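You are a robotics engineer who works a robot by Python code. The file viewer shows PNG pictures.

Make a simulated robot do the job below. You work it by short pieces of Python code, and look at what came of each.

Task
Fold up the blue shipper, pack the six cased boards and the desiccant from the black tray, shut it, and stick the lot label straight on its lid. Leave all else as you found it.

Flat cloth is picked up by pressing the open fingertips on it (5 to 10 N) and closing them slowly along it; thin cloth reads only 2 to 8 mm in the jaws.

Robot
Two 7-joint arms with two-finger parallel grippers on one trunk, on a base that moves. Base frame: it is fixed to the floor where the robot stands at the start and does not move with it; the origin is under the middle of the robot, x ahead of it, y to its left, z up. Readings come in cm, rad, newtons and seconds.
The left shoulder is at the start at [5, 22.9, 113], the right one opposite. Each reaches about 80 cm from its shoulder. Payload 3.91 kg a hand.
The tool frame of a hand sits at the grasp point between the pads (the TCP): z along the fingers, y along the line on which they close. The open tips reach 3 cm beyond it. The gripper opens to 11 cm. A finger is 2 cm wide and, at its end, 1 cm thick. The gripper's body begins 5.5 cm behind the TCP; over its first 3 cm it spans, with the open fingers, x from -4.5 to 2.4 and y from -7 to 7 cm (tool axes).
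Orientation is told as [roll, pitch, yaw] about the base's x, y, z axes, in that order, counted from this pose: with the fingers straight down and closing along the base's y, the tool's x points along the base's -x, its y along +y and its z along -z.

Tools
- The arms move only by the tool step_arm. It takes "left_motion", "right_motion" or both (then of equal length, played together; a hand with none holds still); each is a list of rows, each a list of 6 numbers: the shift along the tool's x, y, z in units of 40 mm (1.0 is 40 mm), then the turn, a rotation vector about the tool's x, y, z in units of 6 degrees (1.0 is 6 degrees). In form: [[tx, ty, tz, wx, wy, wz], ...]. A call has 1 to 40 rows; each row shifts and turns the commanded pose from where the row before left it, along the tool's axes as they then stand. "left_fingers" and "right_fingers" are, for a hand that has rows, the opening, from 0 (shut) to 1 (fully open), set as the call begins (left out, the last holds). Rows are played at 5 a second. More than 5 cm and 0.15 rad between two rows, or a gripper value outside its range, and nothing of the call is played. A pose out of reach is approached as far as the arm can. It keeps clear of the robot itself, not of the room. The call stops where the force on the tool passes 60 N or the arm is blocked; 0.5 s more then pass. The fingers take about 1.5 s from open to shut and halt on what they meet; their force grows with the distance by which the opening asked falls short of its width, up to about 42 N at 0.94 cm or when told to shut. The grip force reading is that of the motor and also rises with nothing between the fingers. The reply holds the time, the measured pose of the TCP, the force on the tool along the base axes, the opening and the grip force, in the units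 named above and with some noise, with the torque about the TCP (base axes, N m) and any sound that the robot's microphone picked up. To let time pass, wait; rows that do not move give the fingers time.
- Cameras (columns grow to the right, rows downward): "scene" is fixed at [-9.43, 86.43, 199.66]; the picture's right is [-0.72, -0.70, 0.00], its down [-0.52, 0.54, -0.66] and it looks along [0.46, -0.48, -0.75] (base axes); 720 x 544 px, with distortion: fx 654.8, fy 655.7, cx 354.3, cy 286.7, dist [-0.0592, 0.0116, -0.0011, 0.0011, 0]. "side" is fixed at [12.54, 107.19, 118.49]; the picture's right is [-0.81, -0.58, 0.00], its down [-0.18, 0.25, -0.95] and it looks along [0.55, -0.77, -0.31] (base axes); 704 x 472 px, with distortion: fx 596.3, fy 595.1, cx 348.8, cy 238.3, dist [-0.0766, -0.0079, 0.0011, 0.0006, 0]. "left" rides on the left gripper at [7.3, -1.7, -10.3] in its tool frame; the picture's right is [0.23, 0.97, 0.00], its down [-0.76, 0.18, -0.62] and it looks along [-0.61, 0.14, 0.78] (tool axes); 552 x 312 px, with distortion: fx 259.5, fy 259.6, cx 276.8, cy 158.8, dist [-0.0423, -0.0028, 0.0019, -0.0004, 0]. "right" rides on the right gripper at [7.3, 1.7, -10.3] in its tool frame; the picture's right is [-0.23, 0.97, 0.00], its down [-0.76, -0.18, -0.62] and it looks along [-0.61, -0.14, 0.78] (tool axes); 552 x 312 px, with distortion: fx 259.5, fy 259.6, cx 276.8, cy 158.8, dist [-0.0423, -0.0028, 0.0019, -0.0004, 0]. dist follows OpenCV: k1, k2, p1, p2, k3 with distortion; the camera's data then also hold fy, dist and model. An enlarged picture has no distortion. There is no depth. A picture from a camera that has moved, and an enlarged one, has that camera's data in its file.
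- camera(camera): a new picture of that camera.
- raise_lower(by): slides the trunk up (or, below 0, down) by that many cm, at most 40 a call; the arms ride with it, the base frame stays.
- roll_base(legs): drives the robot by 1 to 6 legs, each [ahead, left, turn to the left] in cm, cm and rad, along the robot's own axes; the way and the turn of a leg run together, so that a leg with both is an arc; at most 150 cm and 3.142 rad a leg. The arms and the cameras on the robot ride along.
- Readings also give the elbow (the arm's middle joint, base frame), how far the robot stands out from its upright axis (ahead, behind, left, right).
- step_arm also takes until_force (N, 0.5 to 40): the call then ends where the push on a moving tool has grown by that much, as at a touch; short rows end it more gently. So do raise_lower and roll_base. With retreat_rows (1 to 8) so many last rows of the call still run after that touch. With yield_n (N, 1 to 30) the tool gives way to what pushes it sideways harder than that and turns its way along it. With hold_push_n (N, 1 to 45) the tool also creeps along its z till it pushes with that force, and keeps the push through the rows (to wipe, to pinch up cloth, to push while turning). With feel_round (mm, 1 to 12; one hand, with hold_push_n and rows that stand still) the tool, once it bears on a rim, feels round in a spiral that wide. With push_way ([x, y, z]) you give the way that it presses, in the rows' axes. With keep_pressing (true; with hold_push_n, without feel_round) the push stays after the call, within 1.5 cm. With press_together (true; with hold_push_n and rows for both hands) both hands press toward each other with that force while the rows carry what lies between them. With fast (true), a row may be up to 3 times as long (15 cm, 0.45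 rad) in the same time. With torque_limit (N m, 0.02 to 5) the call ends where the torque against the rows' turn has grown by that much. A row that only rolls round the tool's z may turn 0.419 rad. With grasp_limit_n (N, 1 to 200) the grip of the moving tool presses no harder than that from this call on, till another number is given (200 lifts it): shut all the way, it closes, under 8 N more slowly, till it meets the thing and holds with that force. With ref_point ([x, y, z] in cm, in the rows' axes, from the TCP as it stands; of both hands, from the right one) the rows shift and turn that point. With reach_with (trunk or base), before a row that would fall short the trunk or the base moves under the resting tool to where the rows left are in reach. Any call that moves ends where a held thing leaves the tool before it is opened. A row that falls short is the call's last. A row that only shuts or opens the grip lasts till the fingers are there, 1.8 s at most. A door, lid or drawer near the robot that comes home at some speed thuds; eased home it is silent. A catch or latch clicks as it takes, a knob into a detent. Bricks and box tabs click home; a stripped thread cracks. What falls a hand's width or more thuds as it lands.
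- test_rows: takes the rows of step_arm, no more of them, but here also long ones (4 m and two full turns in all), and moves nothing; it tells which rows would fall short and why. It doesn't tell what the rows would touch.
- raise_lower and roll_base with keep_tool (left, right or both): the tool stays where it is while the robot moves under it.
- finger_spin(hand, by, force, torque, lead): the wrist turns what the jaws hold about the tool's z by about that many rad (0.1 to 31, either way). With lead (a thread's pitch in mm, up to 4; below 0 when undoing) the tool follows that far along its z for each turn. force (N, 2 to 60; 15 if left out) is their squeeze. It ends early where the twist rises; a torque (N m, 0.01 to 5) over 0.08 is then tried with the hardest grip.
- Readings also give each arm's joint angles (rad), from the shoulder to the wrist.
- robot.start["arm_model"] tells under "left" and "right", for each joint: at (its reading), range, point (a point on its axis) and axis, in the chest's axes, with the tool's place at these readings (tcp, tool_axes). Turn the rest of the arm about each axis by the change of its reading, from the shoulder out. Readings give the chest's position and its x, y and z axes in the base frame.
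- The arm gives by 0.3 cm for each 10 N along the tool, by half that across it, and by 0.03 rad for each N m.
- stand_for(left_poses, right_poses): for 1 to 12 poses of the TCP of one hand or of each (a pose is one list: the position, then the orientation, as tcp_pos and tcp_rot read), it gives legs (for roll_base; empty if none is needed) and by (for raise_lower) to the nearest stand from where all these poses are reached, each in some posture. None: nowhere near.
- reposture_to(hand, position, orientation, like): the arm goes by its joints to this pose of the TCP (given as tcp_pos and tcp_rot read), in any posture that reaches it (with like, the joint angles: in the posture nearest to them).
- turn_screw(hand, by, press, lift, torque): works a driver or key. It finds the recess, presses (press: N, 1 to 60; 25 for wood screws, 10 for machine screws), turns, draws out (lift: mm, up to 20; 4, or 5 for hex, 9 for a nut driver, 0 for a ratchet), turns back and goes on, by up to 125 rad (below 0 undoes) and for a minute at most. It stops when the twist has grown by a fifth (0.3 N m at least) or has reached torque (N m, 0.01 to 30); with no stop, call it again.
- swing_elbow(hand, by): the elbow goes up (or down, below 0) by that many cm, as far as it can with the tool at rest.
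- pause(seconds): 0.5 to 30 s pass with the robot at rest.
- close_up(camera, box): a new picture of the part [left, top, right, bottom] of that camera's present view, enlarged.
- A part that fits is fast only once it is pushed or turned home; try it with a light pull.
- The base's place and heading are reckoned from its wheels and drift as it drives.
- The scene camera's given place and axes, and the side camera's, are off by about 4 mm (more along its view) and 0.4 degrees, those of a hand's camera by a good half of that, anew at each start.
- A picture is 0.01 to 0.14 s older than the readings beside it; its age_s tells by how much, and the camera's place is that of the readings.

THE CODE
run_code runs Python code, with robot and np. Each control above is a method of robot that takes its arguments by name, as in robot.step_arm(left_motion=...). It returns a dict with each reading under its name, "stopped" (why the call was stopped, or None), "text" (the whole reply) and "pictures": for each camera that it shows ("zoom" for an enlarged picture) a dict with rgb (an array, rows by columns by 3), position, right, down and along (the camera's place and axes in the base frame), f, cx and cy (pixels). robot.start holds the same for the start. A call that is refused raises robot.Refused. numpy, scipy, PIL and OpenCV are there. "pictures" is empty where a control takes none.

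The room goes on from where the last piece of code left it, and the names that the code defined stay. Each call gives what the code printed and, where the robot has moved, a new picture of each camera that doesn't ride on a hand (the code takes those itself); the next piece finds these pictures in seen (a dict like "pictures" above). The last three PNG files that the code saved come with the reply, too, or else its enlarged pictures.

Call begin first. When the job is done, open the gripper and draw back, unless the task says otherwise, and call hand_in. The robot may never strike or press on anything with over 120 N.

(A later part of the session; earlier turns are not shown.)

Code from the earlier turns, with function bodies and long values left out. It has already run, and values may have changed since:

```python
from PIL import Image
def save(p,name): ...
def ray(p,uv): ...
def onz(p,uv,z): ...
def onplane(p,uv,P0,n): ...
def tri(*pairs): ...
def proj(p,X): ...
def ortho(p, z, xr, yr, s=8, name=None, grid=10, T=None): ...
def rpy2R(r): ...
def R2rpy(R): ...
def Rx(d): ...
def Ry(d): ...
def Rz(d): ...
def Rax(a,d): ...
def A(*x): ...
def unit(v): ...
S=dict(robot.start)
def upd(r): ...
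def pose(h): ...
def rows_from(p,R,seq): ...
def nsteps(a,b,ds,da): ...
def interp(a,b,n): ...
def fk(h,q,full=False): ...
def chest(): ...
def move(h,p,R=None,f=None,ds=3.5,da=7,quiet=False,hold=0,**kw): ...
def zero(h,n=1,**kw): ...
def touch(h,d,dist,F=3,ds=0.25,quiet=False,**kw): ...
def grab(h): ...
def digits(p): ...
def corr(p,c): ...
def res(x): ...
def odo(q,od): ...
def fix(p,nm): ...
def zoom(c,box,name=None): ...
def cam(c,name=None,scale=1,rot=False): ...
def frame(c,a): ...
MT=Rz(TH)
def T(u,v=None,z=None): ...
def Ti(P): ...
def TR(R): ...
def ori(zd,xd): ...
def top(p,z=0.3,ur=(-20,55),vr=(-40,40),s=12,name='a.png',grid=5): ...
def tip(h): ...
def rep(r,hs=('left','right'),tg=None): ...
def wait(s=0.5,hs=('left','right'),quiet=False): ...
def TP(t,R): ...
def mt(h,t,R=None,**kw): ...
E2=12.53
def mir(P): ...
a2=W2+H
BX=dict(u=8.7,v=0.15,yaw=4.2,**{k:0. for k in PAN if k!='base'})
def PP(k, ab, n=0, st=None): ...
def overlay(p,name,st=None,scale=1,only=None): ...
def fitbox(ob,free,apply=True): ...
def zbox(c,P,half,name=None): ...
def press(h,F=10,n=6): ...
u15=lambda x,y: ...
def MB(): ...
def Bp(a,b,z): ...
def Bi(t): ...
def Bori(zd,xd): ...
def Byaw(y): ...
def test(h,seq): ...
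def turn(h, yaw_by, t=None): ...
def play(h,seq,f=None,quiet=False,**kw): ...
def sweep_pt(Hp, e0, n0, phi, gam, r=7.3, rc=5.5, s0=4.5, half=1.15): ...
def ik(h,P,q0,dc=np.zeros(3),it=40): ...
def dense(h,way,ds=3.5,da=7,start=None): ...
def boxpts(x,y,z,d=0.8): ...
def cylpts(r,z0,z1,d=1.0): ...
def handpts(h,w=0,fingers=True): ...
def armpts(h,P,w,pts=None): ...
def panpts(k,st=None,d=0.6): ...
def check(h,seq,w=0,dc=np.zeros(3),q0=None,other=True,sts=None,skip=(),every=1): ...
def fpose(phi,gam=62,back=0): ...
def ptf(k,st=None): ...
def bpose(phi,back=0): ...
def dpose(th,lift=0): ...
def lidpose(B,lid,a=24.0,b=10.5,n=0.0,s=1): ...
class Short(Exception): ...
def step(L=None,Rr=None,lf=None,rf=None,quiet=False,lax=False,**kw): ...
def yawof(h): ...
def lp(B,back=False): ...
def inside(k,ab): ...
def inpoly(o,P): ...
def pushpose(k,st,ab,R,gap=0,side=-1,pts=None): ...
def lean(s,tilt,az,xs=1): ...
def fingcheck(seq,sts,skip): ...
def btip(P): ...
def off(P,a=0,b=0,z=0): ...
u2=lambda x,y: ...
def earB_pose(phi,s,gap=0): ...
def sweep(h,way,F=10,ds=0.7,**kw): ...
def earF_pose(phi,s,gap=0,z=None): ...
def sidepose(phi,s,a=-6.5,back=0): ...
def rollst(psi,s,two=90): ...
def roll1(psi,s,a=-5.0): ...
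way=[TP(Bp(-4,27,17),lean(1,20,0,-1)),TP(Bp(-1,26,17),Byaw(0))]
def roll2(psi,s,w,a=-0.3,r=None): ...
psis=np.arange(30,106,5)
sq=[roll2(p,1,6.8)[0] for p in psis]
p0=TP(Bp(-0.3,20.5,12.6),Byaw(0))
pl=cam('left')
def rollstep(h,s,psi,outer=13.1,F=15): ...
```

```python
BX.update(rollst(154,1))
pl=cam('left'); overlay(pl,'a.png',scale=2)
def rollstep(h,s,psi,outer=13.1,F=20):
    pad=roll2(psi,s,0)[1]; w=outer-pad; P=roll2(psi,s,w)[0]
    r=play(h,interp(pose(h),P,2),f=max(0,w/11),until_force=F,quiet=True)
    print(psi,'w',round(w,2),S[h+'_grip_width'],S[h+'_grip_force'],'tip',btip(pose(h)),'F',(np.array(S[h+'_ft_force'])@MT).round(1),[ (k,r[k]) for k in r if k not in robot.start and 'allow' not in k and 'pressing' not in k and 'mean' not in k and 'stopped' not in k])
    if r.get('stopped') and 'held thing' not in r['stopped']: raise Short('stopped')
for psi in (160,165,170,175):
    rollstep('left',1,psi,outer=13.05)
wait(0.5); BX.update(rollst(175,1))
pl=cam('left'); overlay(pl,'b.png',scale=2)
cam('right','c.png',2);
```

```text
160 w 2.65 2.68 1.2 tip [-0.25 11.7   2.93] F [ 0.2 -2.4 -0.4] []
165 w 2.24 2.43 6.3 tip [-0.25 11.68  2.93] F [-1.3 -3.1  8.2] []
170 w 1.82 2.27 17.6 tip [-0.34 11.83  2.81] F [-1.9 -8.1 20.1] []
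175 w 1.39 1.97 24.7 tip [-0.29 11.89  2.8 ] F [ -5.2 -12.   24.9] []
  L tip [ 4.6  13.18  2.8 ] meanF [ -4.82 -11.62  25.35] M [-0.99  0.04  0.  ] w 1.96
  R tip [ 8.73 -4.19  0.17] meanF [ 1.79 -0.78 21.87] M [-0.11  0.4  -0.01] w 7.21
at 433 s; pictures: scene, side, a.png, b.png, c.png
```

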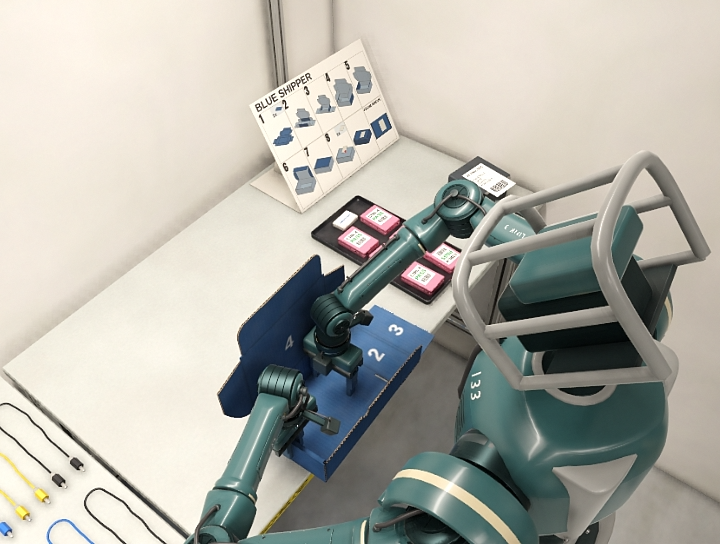

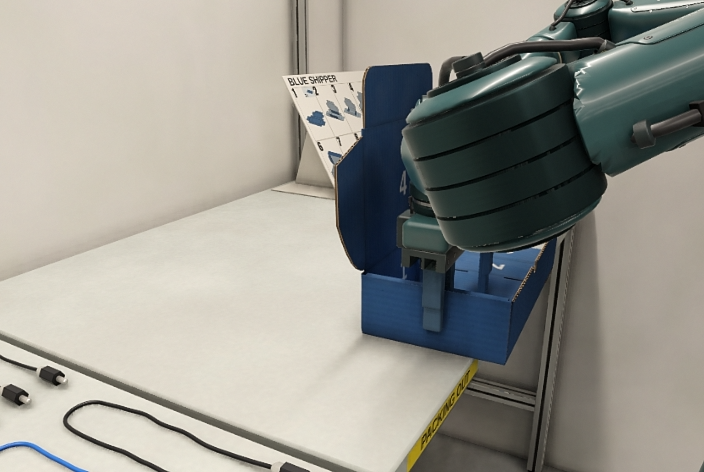

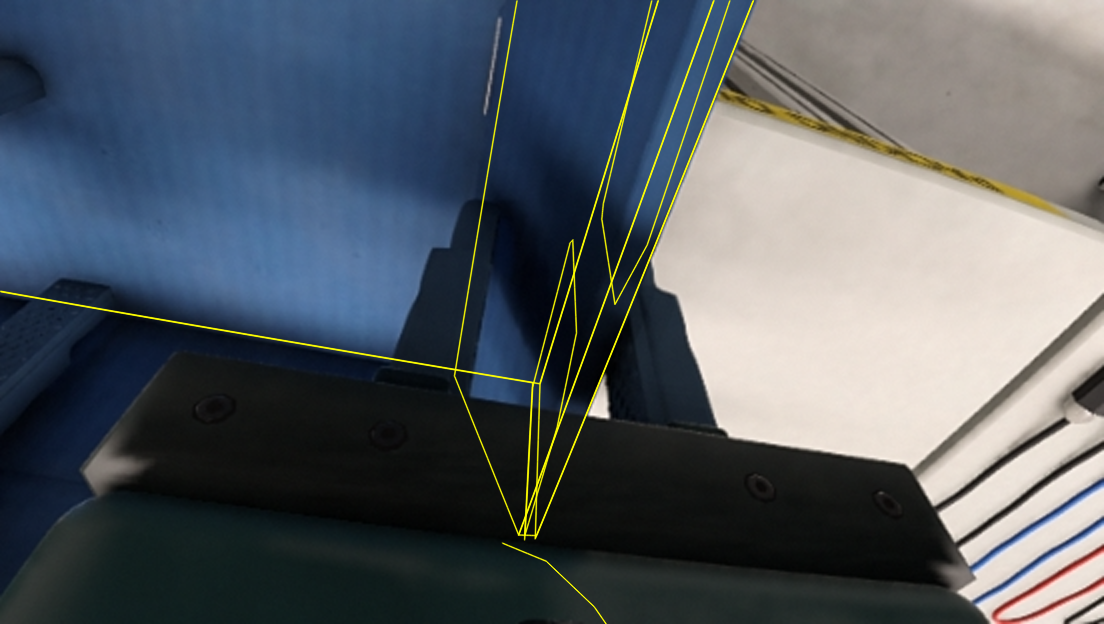

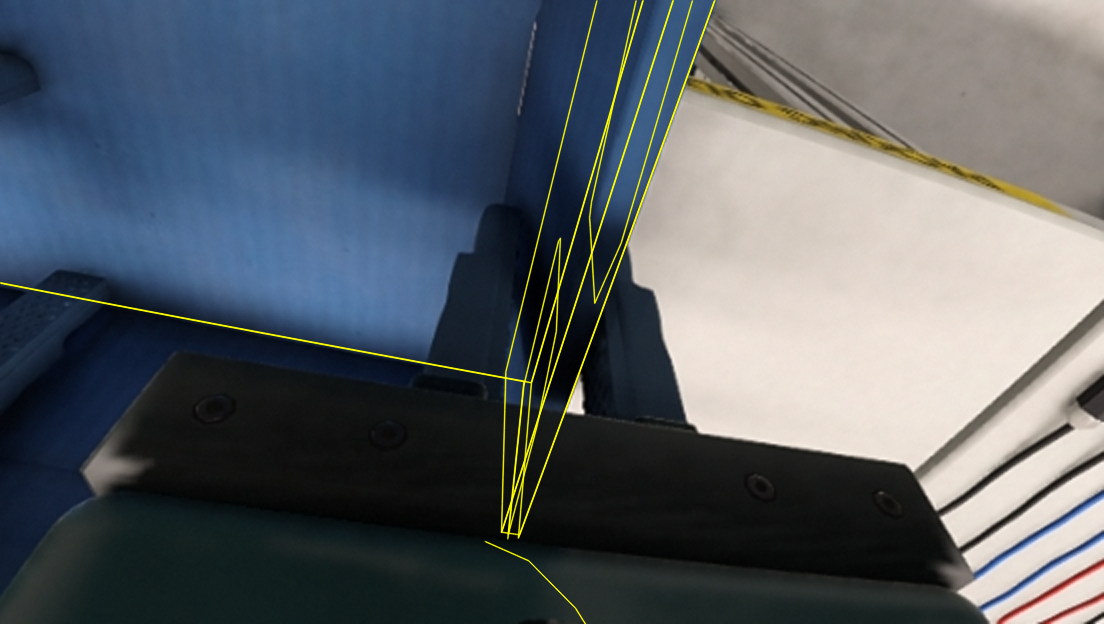

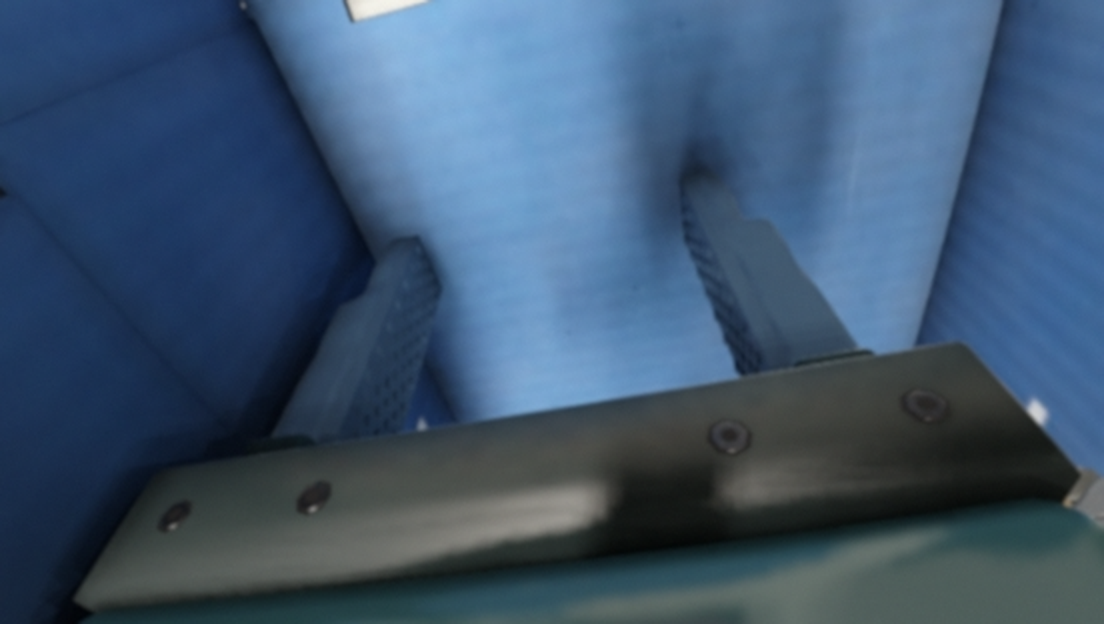

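```python
def nudge(h,d,f=None,n=2,quiet=False,**kw):
    # shift the commanded pose by d (box axes), then stand a row
    R=pose(h)[1]; t=R.T@(MT@MB()@np.array(d,float))/4/n
    a={h+'_motion':[[float(x) for x in t]+[0,0,0]]*n+[[0]*6]*2}
    if f is not None: a[h+'_fingers']=f
    r=upd(robot.step_arm(**a,**kw))
    if not quiet: print('nudge',d,'tip',btip(pose(h)),'F',(np.array(r.get(h+'_mean force',S[h+'_ft_force']))@MT).round(1),'w',S[h+'_grip_width'],S[h+'_grip_force'],r.get('stopped'),[ (k,r[k]) for k in r if k not in robot.start and 'allow' not in k and 'pressing' not in k and 'mean' not in k and 'stopped' not in k])
    return r
nudge('left',(0.05,-0.15,0.45)); nudge('left',(0,-0.05,0.25)); nudge('left',(0,0,0.15))
pl=cam('left'); overlay(pl,'b.png',scale=2)
```

```text
nudge (0.05, -0.15, 0.45) tip [-0.28 11.91  2.8 ] F [ -5.3 -11.9  16.2] w 1.96 25.1 None []
nudge (0, -0.05, 0.25) tip [-0.22 11.98  2.86] F [ -1.7 -11.8  10.5] w 1.96 24.2 None []
nudge (0, 0, 0.15) tip [-0.22 11.99  2.86] F [  0.9 -11.4   7.9] w 1.95 23.7 None []
at 436 s; pictures: scene, side, b.png
```

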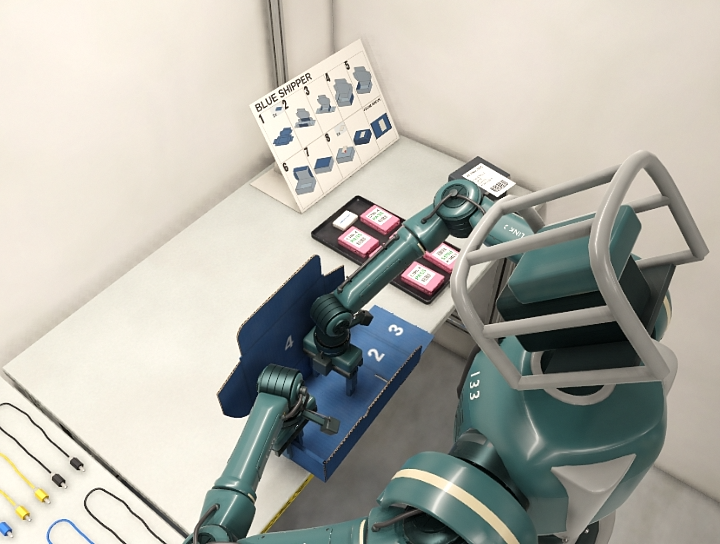

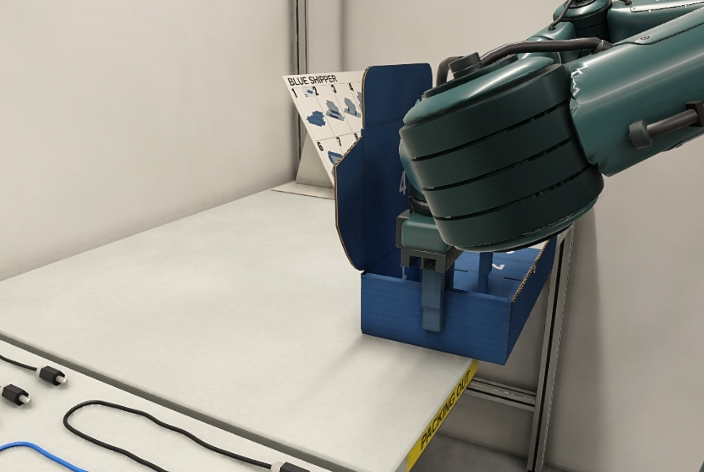

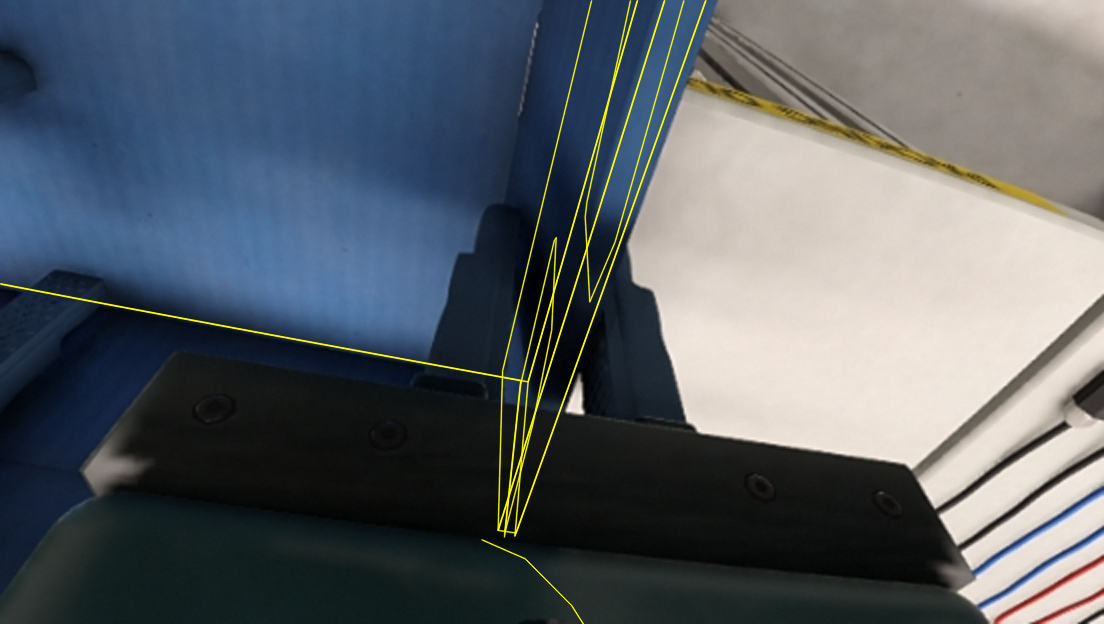

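```python
def relax(h,tgt=(0,0,0),n=4,tol=1.5):
    for i in range(n):
        r=zero(h,3); F=(np.array(r[h+'_mean force'])@MT)@MB()-np.array(tgt)
        if np.abs(F).max()<tol: break
        nudge(h,np.clip(F*[0.02,0.02,0.03],-0.35,0.35).round(2))
relax('left',n=6)
pl=cam('left'); overlay(pl,'b.png',scale=2)
```

```text
nudge [ 0.   -0.23  0.22] tip [-0.22 12.    2.87] F [-0.  -5.3  5.1] w 1.93 23.0 None []
nudge [-0.01 -0.11  0.16] tip [-0.22 12.02  2.88] F [ 0.5 -6.5  1.1] w 1.86 21.3 None []
nudge [ 0.01 -0.13  0.02] tip [-0.22 12.02  2.89] F [ 0.8 -4.7  1.5] w 1.84 20.5 None []
nudge [ 0.01 -0.1   0.04] tip [-0.22 12.01  2.9 ] F [-2.4 -1.   2.6] w 1.82 19.6 None []
nudge [-0.05 -0.02  0.08] tip [-0.22 12.02  2.9 ] F [ 0.2 -0.4  0.3] w 1.84 18.8 None []
at 445 s; pictures: scene, side, b.png
```

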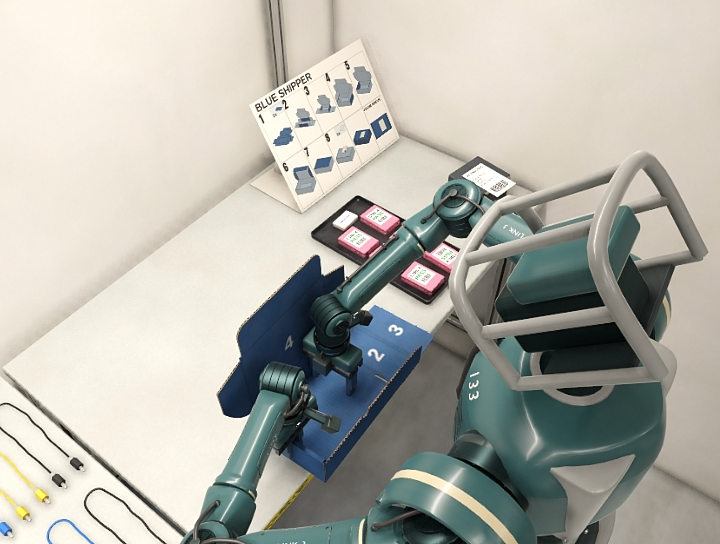

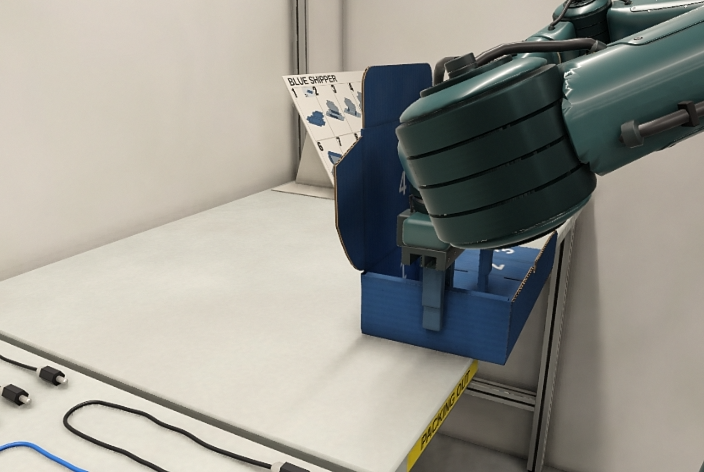

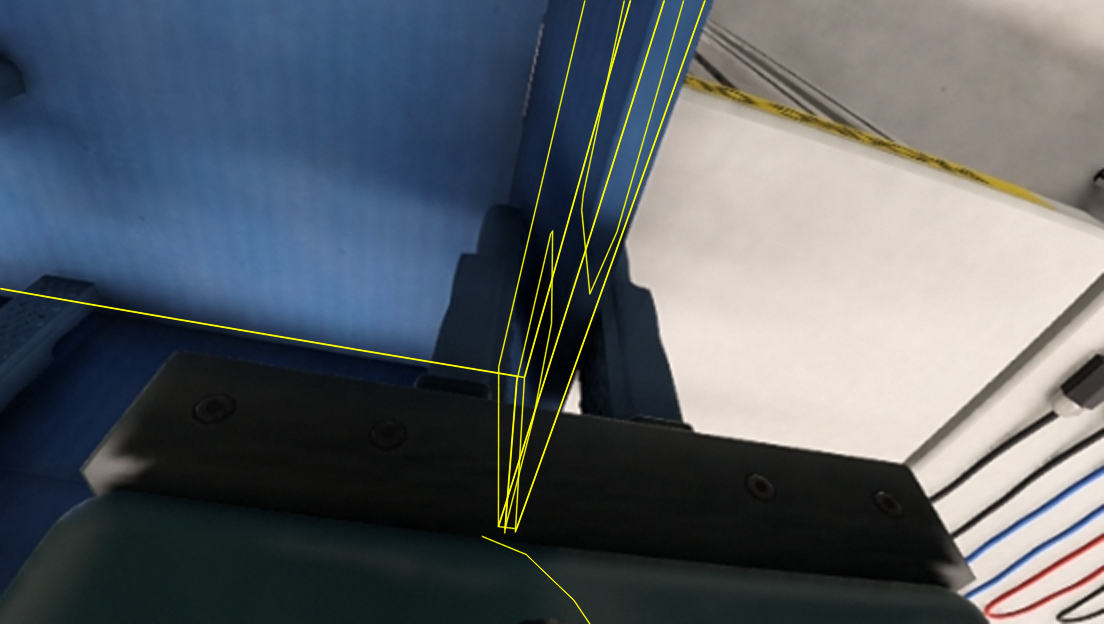

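```python
for f in (1.05,0.7,0):
    r=nudge('left',(0,0.08,0.03),f=f/11); 
    if S['left_grip_width']<1.05: break
wait(1)
pl=cam('left'); overlay(pl,'b.png',scale=2)
print(r['text'][-400:])
```

```text
nudge (0, 0.08, 0.03) tip [-0.22 12.07  2.91] F [-0.2  0.9  2.8] w 1.68 24.7 None []
nudge (0, 0.08, 0.03) tip [-0.3  12.13  2.92] F [1.9 2.6 3. ] w 1.38 26.5 None []
nudge (0, 0.08, 0.03) tip [-0.21 12.26  2.94] F [2.  1.2 1.3] w 0.89 30.5 None []
  L tip [ 4.66 13.55  2.94] meanF [1.6  2.22 3.06] M [-0.4  -0.02 -0.03] w 0.89
  R tip [ 8.59 -4.23  0.14] meanF [-2.97 -2.28 22.01] M [-0.07  0.23  0.05] w 7.2
angles: [1.491, 0.283, -2.016, 1.503, 1.52, -1.1, -0.389]
right_elbow: [38.19, 9.57, 122.1]
left joints allow a turn about the tool's z of: [1.222, -5.236]
trunk travel left (down, up): [-47.2, 3.1]
robot x, y, heading: [0.36, 35.8, 0.097]
stands out: [51.0, 29.5, 45.7, 36.7]
chest position: [-0.17, 35.8, 125.26]
chest axes: [[0.9948, 0.1017, 0.002], [-0.1017, 0.9948, -0.0002], [-0.002, 0.0, 1.0]]
at 450 s; pictures: scene, side, b.png
```

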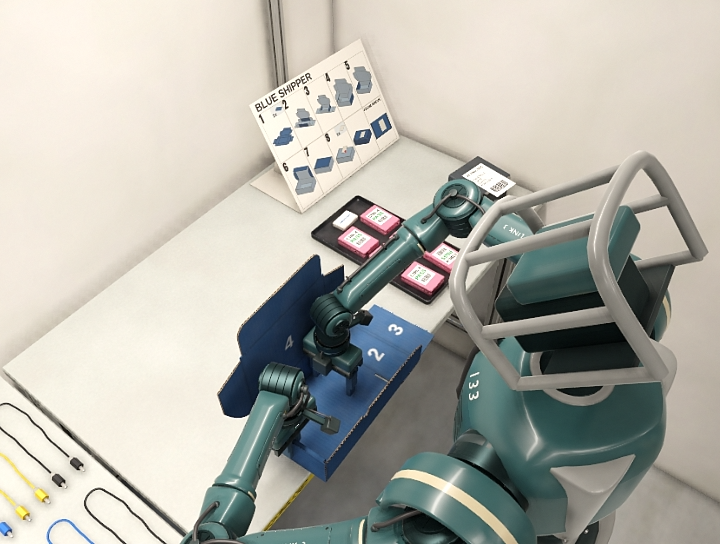

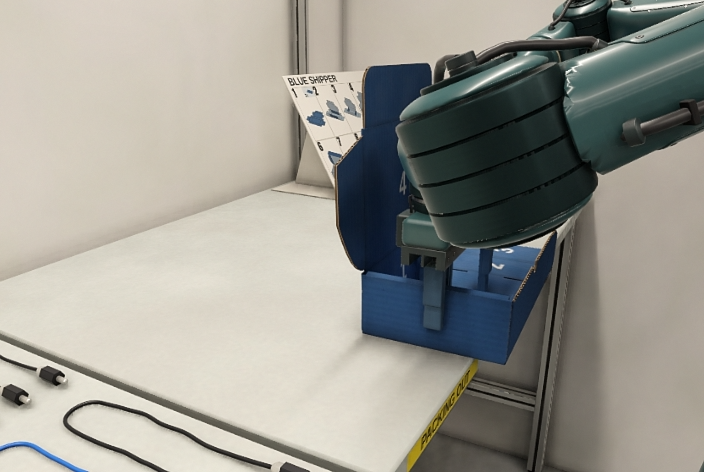

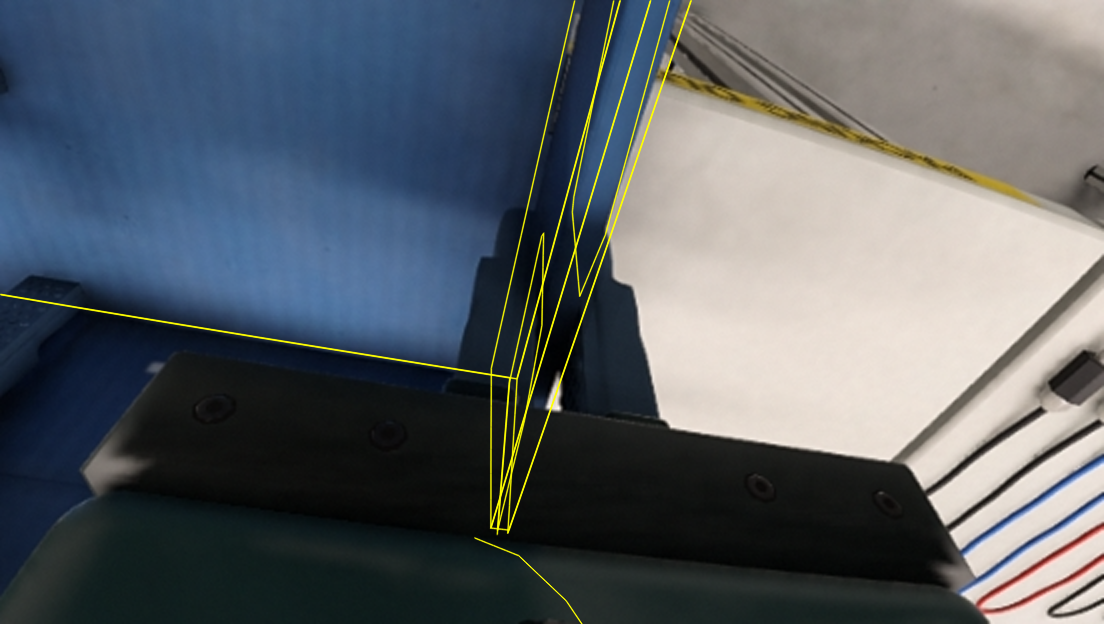

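```python
def bright(p,name,g=0.6):
    im=(255*(np.asarray(p['rgb'])/255.)**g).astype(np.uint8); Image.fromarray(im).save(name)
bright(zoom('left',[230,0,370,100]),'a.png')
bright(zbox('side',(2,14,5),9),'b.png')
bright(zbox('scene',(0,13,5),9),'c.png')
```

```text
at 450 s; pictures: a.png, b.png, c.png
```

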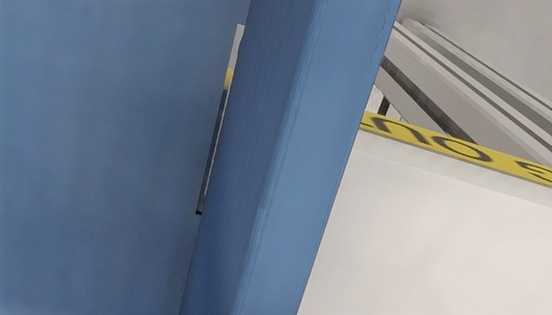

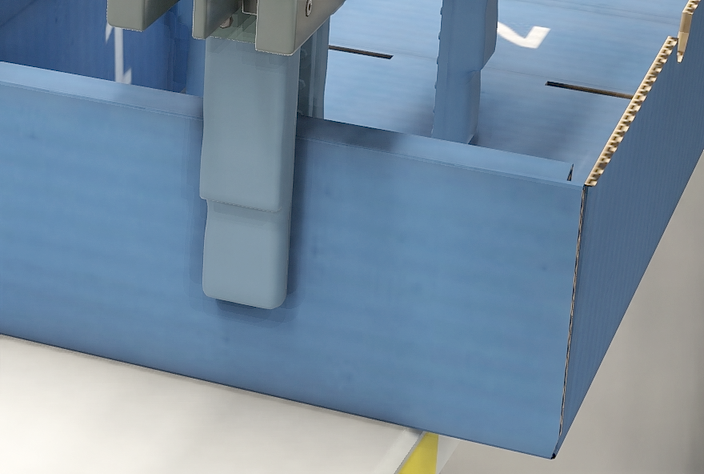

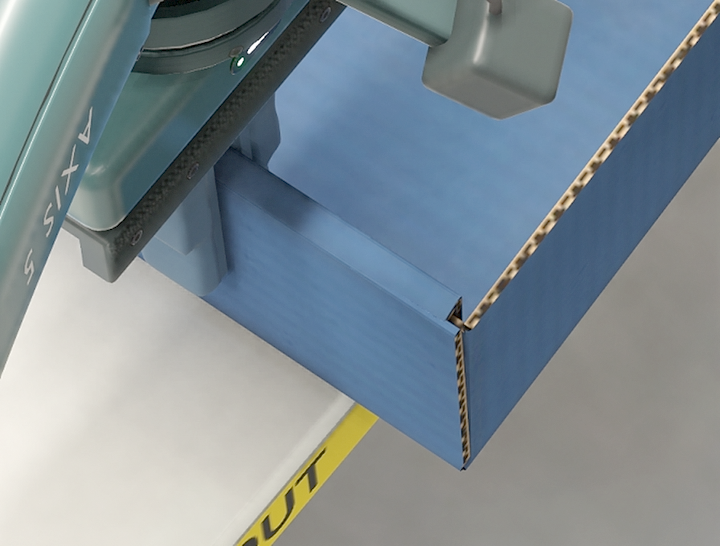

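```python
def snd(r): return [(k,r[k]) for k in r if k not in robot.start and 'allow' not in k and 'pressing' not in k and 'mean' not in k and 'stopped' not in k]
nudge('left',(0,0,-0.3))
nudge('left',(0,0,0.3),f=0.9/11)
nudge('left',(0,0,0),f=1.4/11)
nudge('left',(0,-0.3,0),f=2.6/11)
wait(1,['left'])
bright(zoom('left',[200,0,400,140]),'a.png')
bright(zbox('side',(2,14,5),12),'b.png')
bright(zbox('scene',(0,13,5),9),'c.png')
```

```text
nudge (0, 0, -0.3) tip [-0.22 12.25  2.94] F [-3.1  4.5  8.8] w 0.89 31.0 None []
nudge (0, 0, 0.3) tip [-0.28 12.5   2.77] F [-0.7  1.7 -0.4] w 0.98 5.4 None [('heard', 'click, click')]
nudge (0, 0, 0) tip [-0.32 12.34  2.92] F [-0.4  1.2 -0.4] w 1.4 0.2 None []
nudge (0, -0.3, 0) tip [-0.24 11.97  2.91] F [ 0.2 -0.3 -0.2] w 2.6 0.0 None []
  L tip [ 4.66 13.26  2.91] meanF [ 0.22  0.08 -0.21] M [-0.01  0.03  0.01] w 2.6
at 455 s; pictures: scene, side, a.png, b.png, c.png
```

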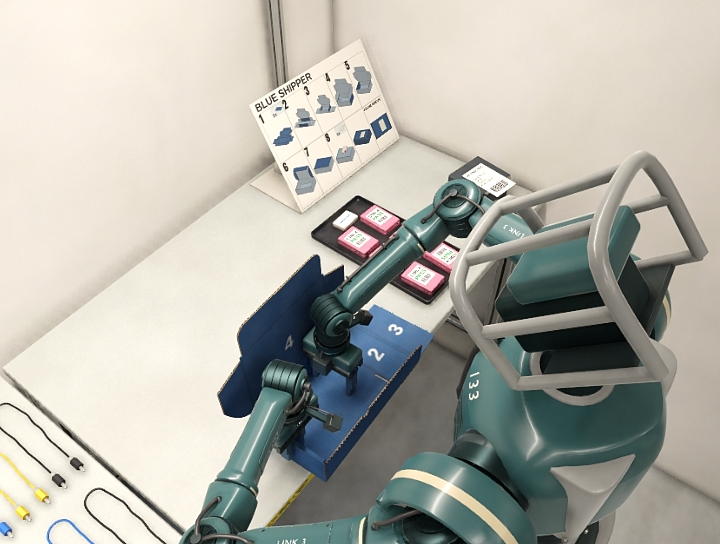

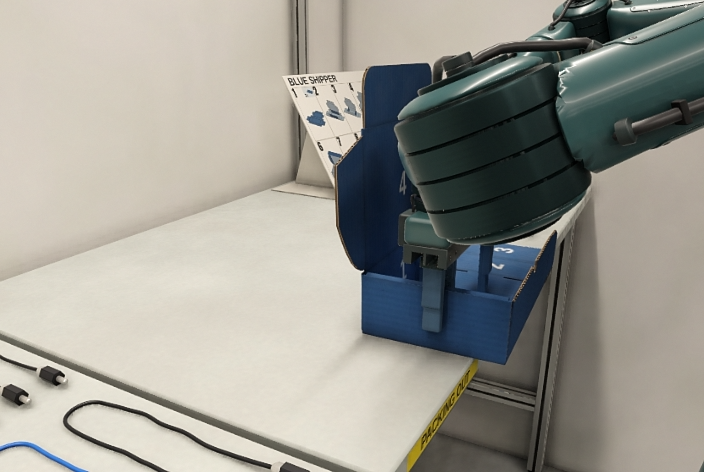

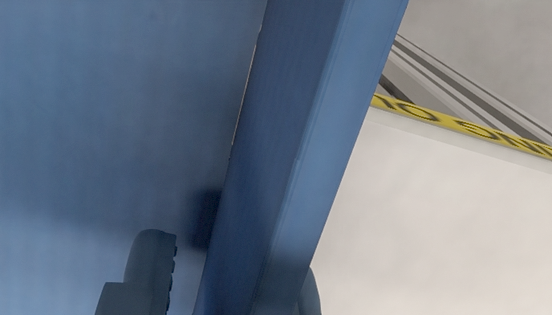

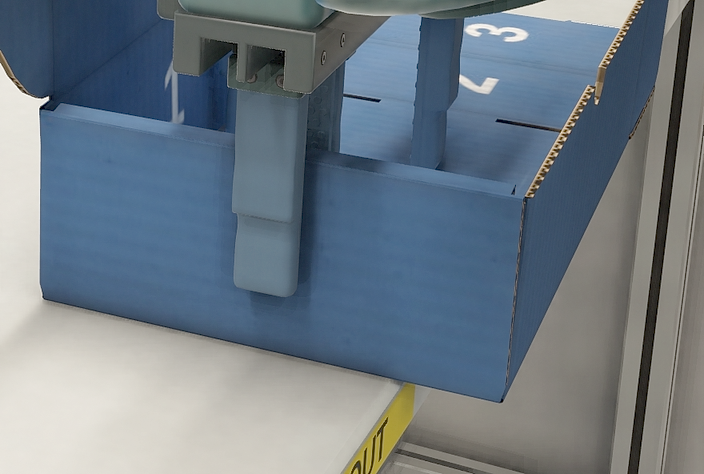

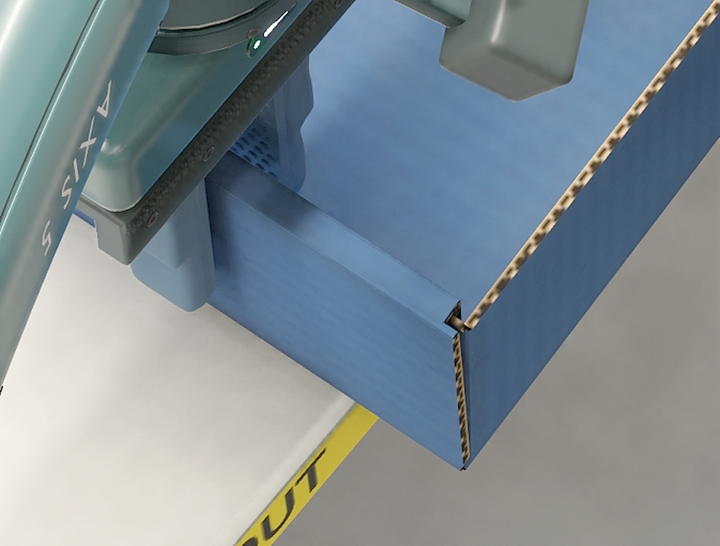

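```python
BX.update({'2L':90,'sL':90,'3L':90,'eFL':90,'eBL':90})
nudge('left',(0,0.2,7),n=5)
mt('right',tip('right')+A(0,0,2),quiet=True); mt('right',Bp(0,-6,4),quiet=True); mt('right',Bp(-1,-10,12),quiet=True); mt('right',Bp(-2,-28,14))
mt('left',Bp(1.5,5.5,11),Byaw(0),f=7.5/11,quiet=True); mt('left',Bp(1.5,5.5,1.2),quiet=True); mt('left',Bp(3.7,5.5,0.9),ds=0.4)
touch('left',(0,0,-1),2,F=3,ds=0.15,quiet=True); zero('left',8,hold_push_n=14)
a=pose('left'); b=(a[0]+A(0.1,0,0)@MT.T,Rz(-5)@a[1])
step(L=interp(a,b,8),hold_push_n=14); rep(zero('left',6,hold_push_n=22,keep_pressing=True),['left'])
BX.update(yaw=-2,B=90,lid=-3,u=5.0,v=1.6)
pa=zbox('scene',(6,-6,6),28); overlay(pa,'a.png',scale=1.5)
pb=zbox('side',(6,2,8),24); overlay(pb,'b.png',scale=1.5)
pr=cam('right'); overlay(pr,'c.png',scale=2)
```

```text
nudge (0, 0.2, 7) tip [-0.36 12.08 10.02] F [0.  0.2 0.3] w 2.6 0.0 None []
R tip [  4.37 -26.97  14.15] z [ 0.  0. -1.] F [-0.7 -0.4  0.2] w 7.2 0.1  err [ 0.05 -0.22  0.15] 0.0deg
L tip [8.92 6.8  0.72] z [ 0.  0. -1.] F [ 0.3 -0.2  0.3] w 7.5 0.0  err [ 0.11 -0.13 -0.18] 0.1deg
L tip [9.03 6.62 0.25] z [ 0. -0. -1.] F [-1.2  1.8 13. ] w 7.51 0.0  err [ 0.14 -0.13 -0.02] 0.6deg
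L tip [9.03 6.61 0.23] z [ 0. -0. -1.] F [-4.1  1.9 22.2] w 7.51 0.5 
   left_still pressing with 22
at 472 s; pictures: scene, side, a.png, b.png, c.png
```

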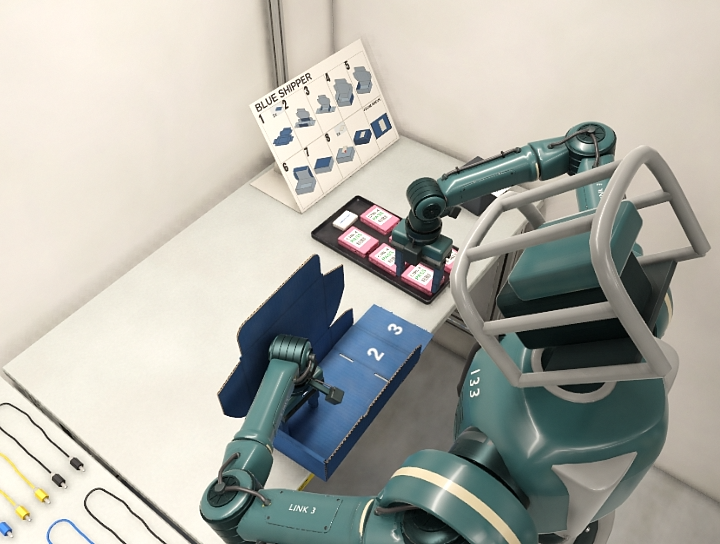

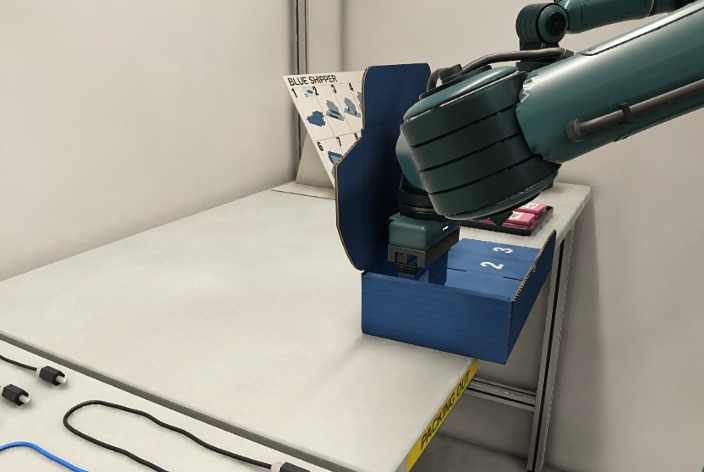

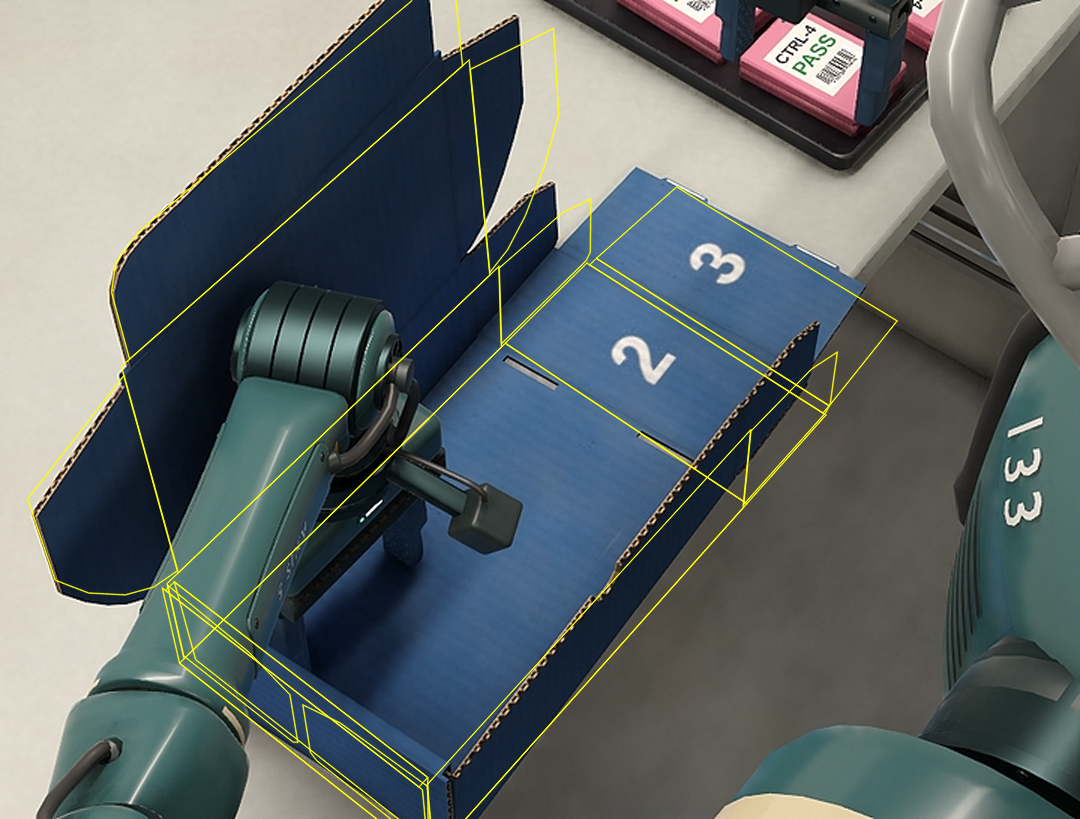

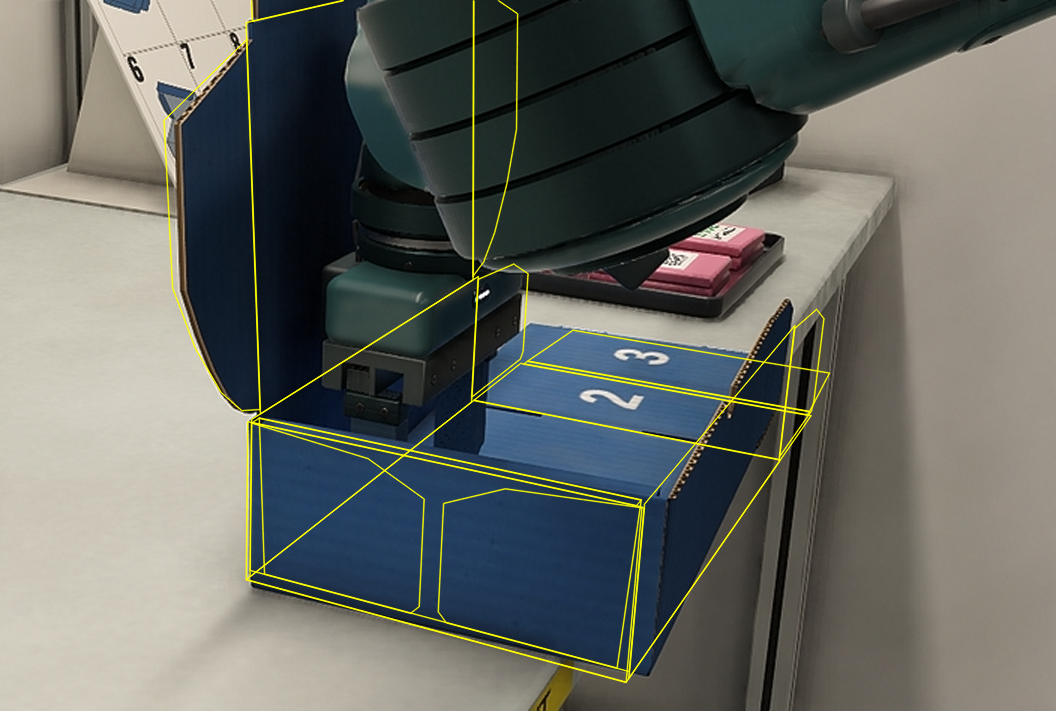

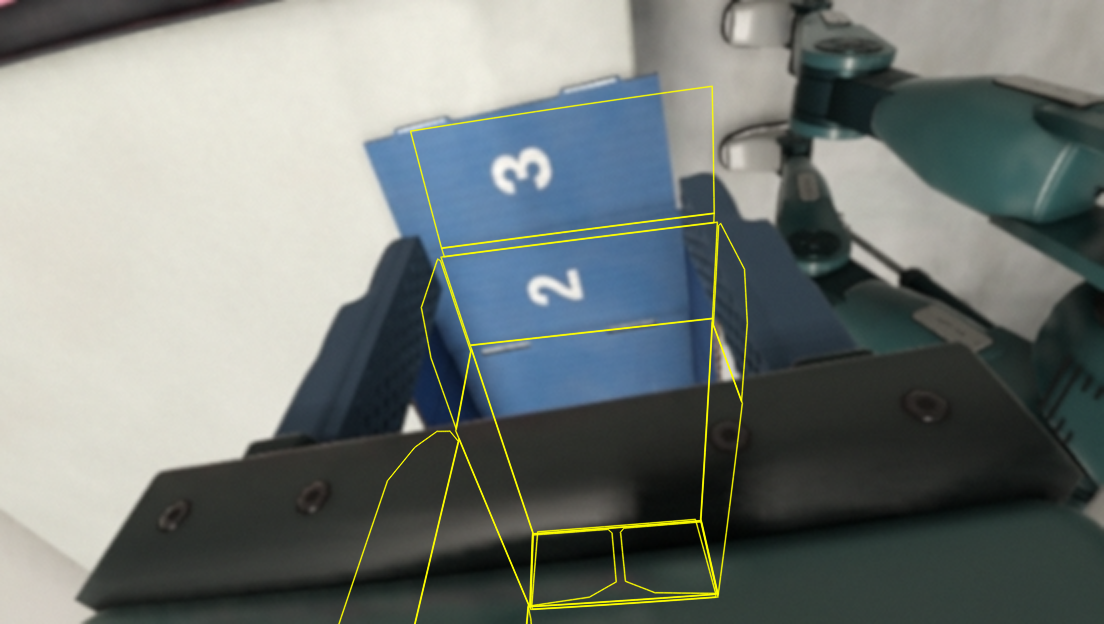

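```python
fitbox([(pa,'3R',(7.8,-27.94,.15),u15(637,168)),(pa,'3R',(-7.8,-27.94,.15),u15(866,289)),(pa,'F',(-a2,E2),u15(452,776)),(pa,'wL',(29.2,18.1),u15(35,514)),(pa,'wR',(29.2,-18.1),u15(517,17)),(pa,'eBR',(13.85,-20.47),u15(554,185)),(pa,'eFR',(-13.85,-20.47),u15(817,323))],['u','v','yaw','B','lid','F'])
zero('left',6,hold_push_n=5,keep_pressing=True)
mt('right',Bp(1.5,-24.7,8),Byaw(90),quiet=True); mt('right',Bp(1.5,-24.7,1.3),quiet=True)
touch('right',(0,0,-1),2,F=3,ds=0.15,quiet=True); zero('right',8,hold_push_n=15)
a=pose('right'); b=(a[0]+A(-2.4,0,0)@MT.T,Rz(-4.2)@a[1])
step(Rr=interp(a,b,10),hold_push_n=15)
rep(zero('left',8,hold_push_n=22,keep_pressing=True),['left'])
mt('right',tip('right')+A(0,0,3),quiet=True); mt('right',Bp(-2,-28,13),f=0)
BX.update(yaw=-2,u=5.0)
pa=zbox('scene',(6,-6,6),28); overlay(pa,'a.png',scale=1.5)
pr=cam('right'); overlay(pr,'c.png',scale=2)
```

```text
{'u': 5.42, 'v': 1.32, 'yaw': 2.42, 'B': 87.42, 'lid': 0.37, 'F': 88.86} res [ 0.03  0.01  0.03 -0.11 -0.03  0.07 -0.04  0.05  0.02 -0.04  0.02 -0.04 -0.03  0.01]
R tip [  5.88 -23.06   0.2 ] z [ 0. -0. -1.] F [ 4.7 -1.5 13.2] w 7.15 0.1  err [ 0.33  0.04 -0.04] 0.3deg
   left_still pressing with 5
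L tip [8.9  6.7  0.18] z [ 0. -0. -1.] F [-4.9  4.2 20.6] w 7.49 0.1 
   left_still pressing with 22
R tip [  4.56 -26.87  13.34] z [ 0.  0. -1.] F [-0.3  0.1 -0.5] w 0.0 28.0  err [-0.04 -0.15  0.34] 0.2deg
   left_still pressing with 22
at 487 s; pictures: scene, side, a.png, c.png
```

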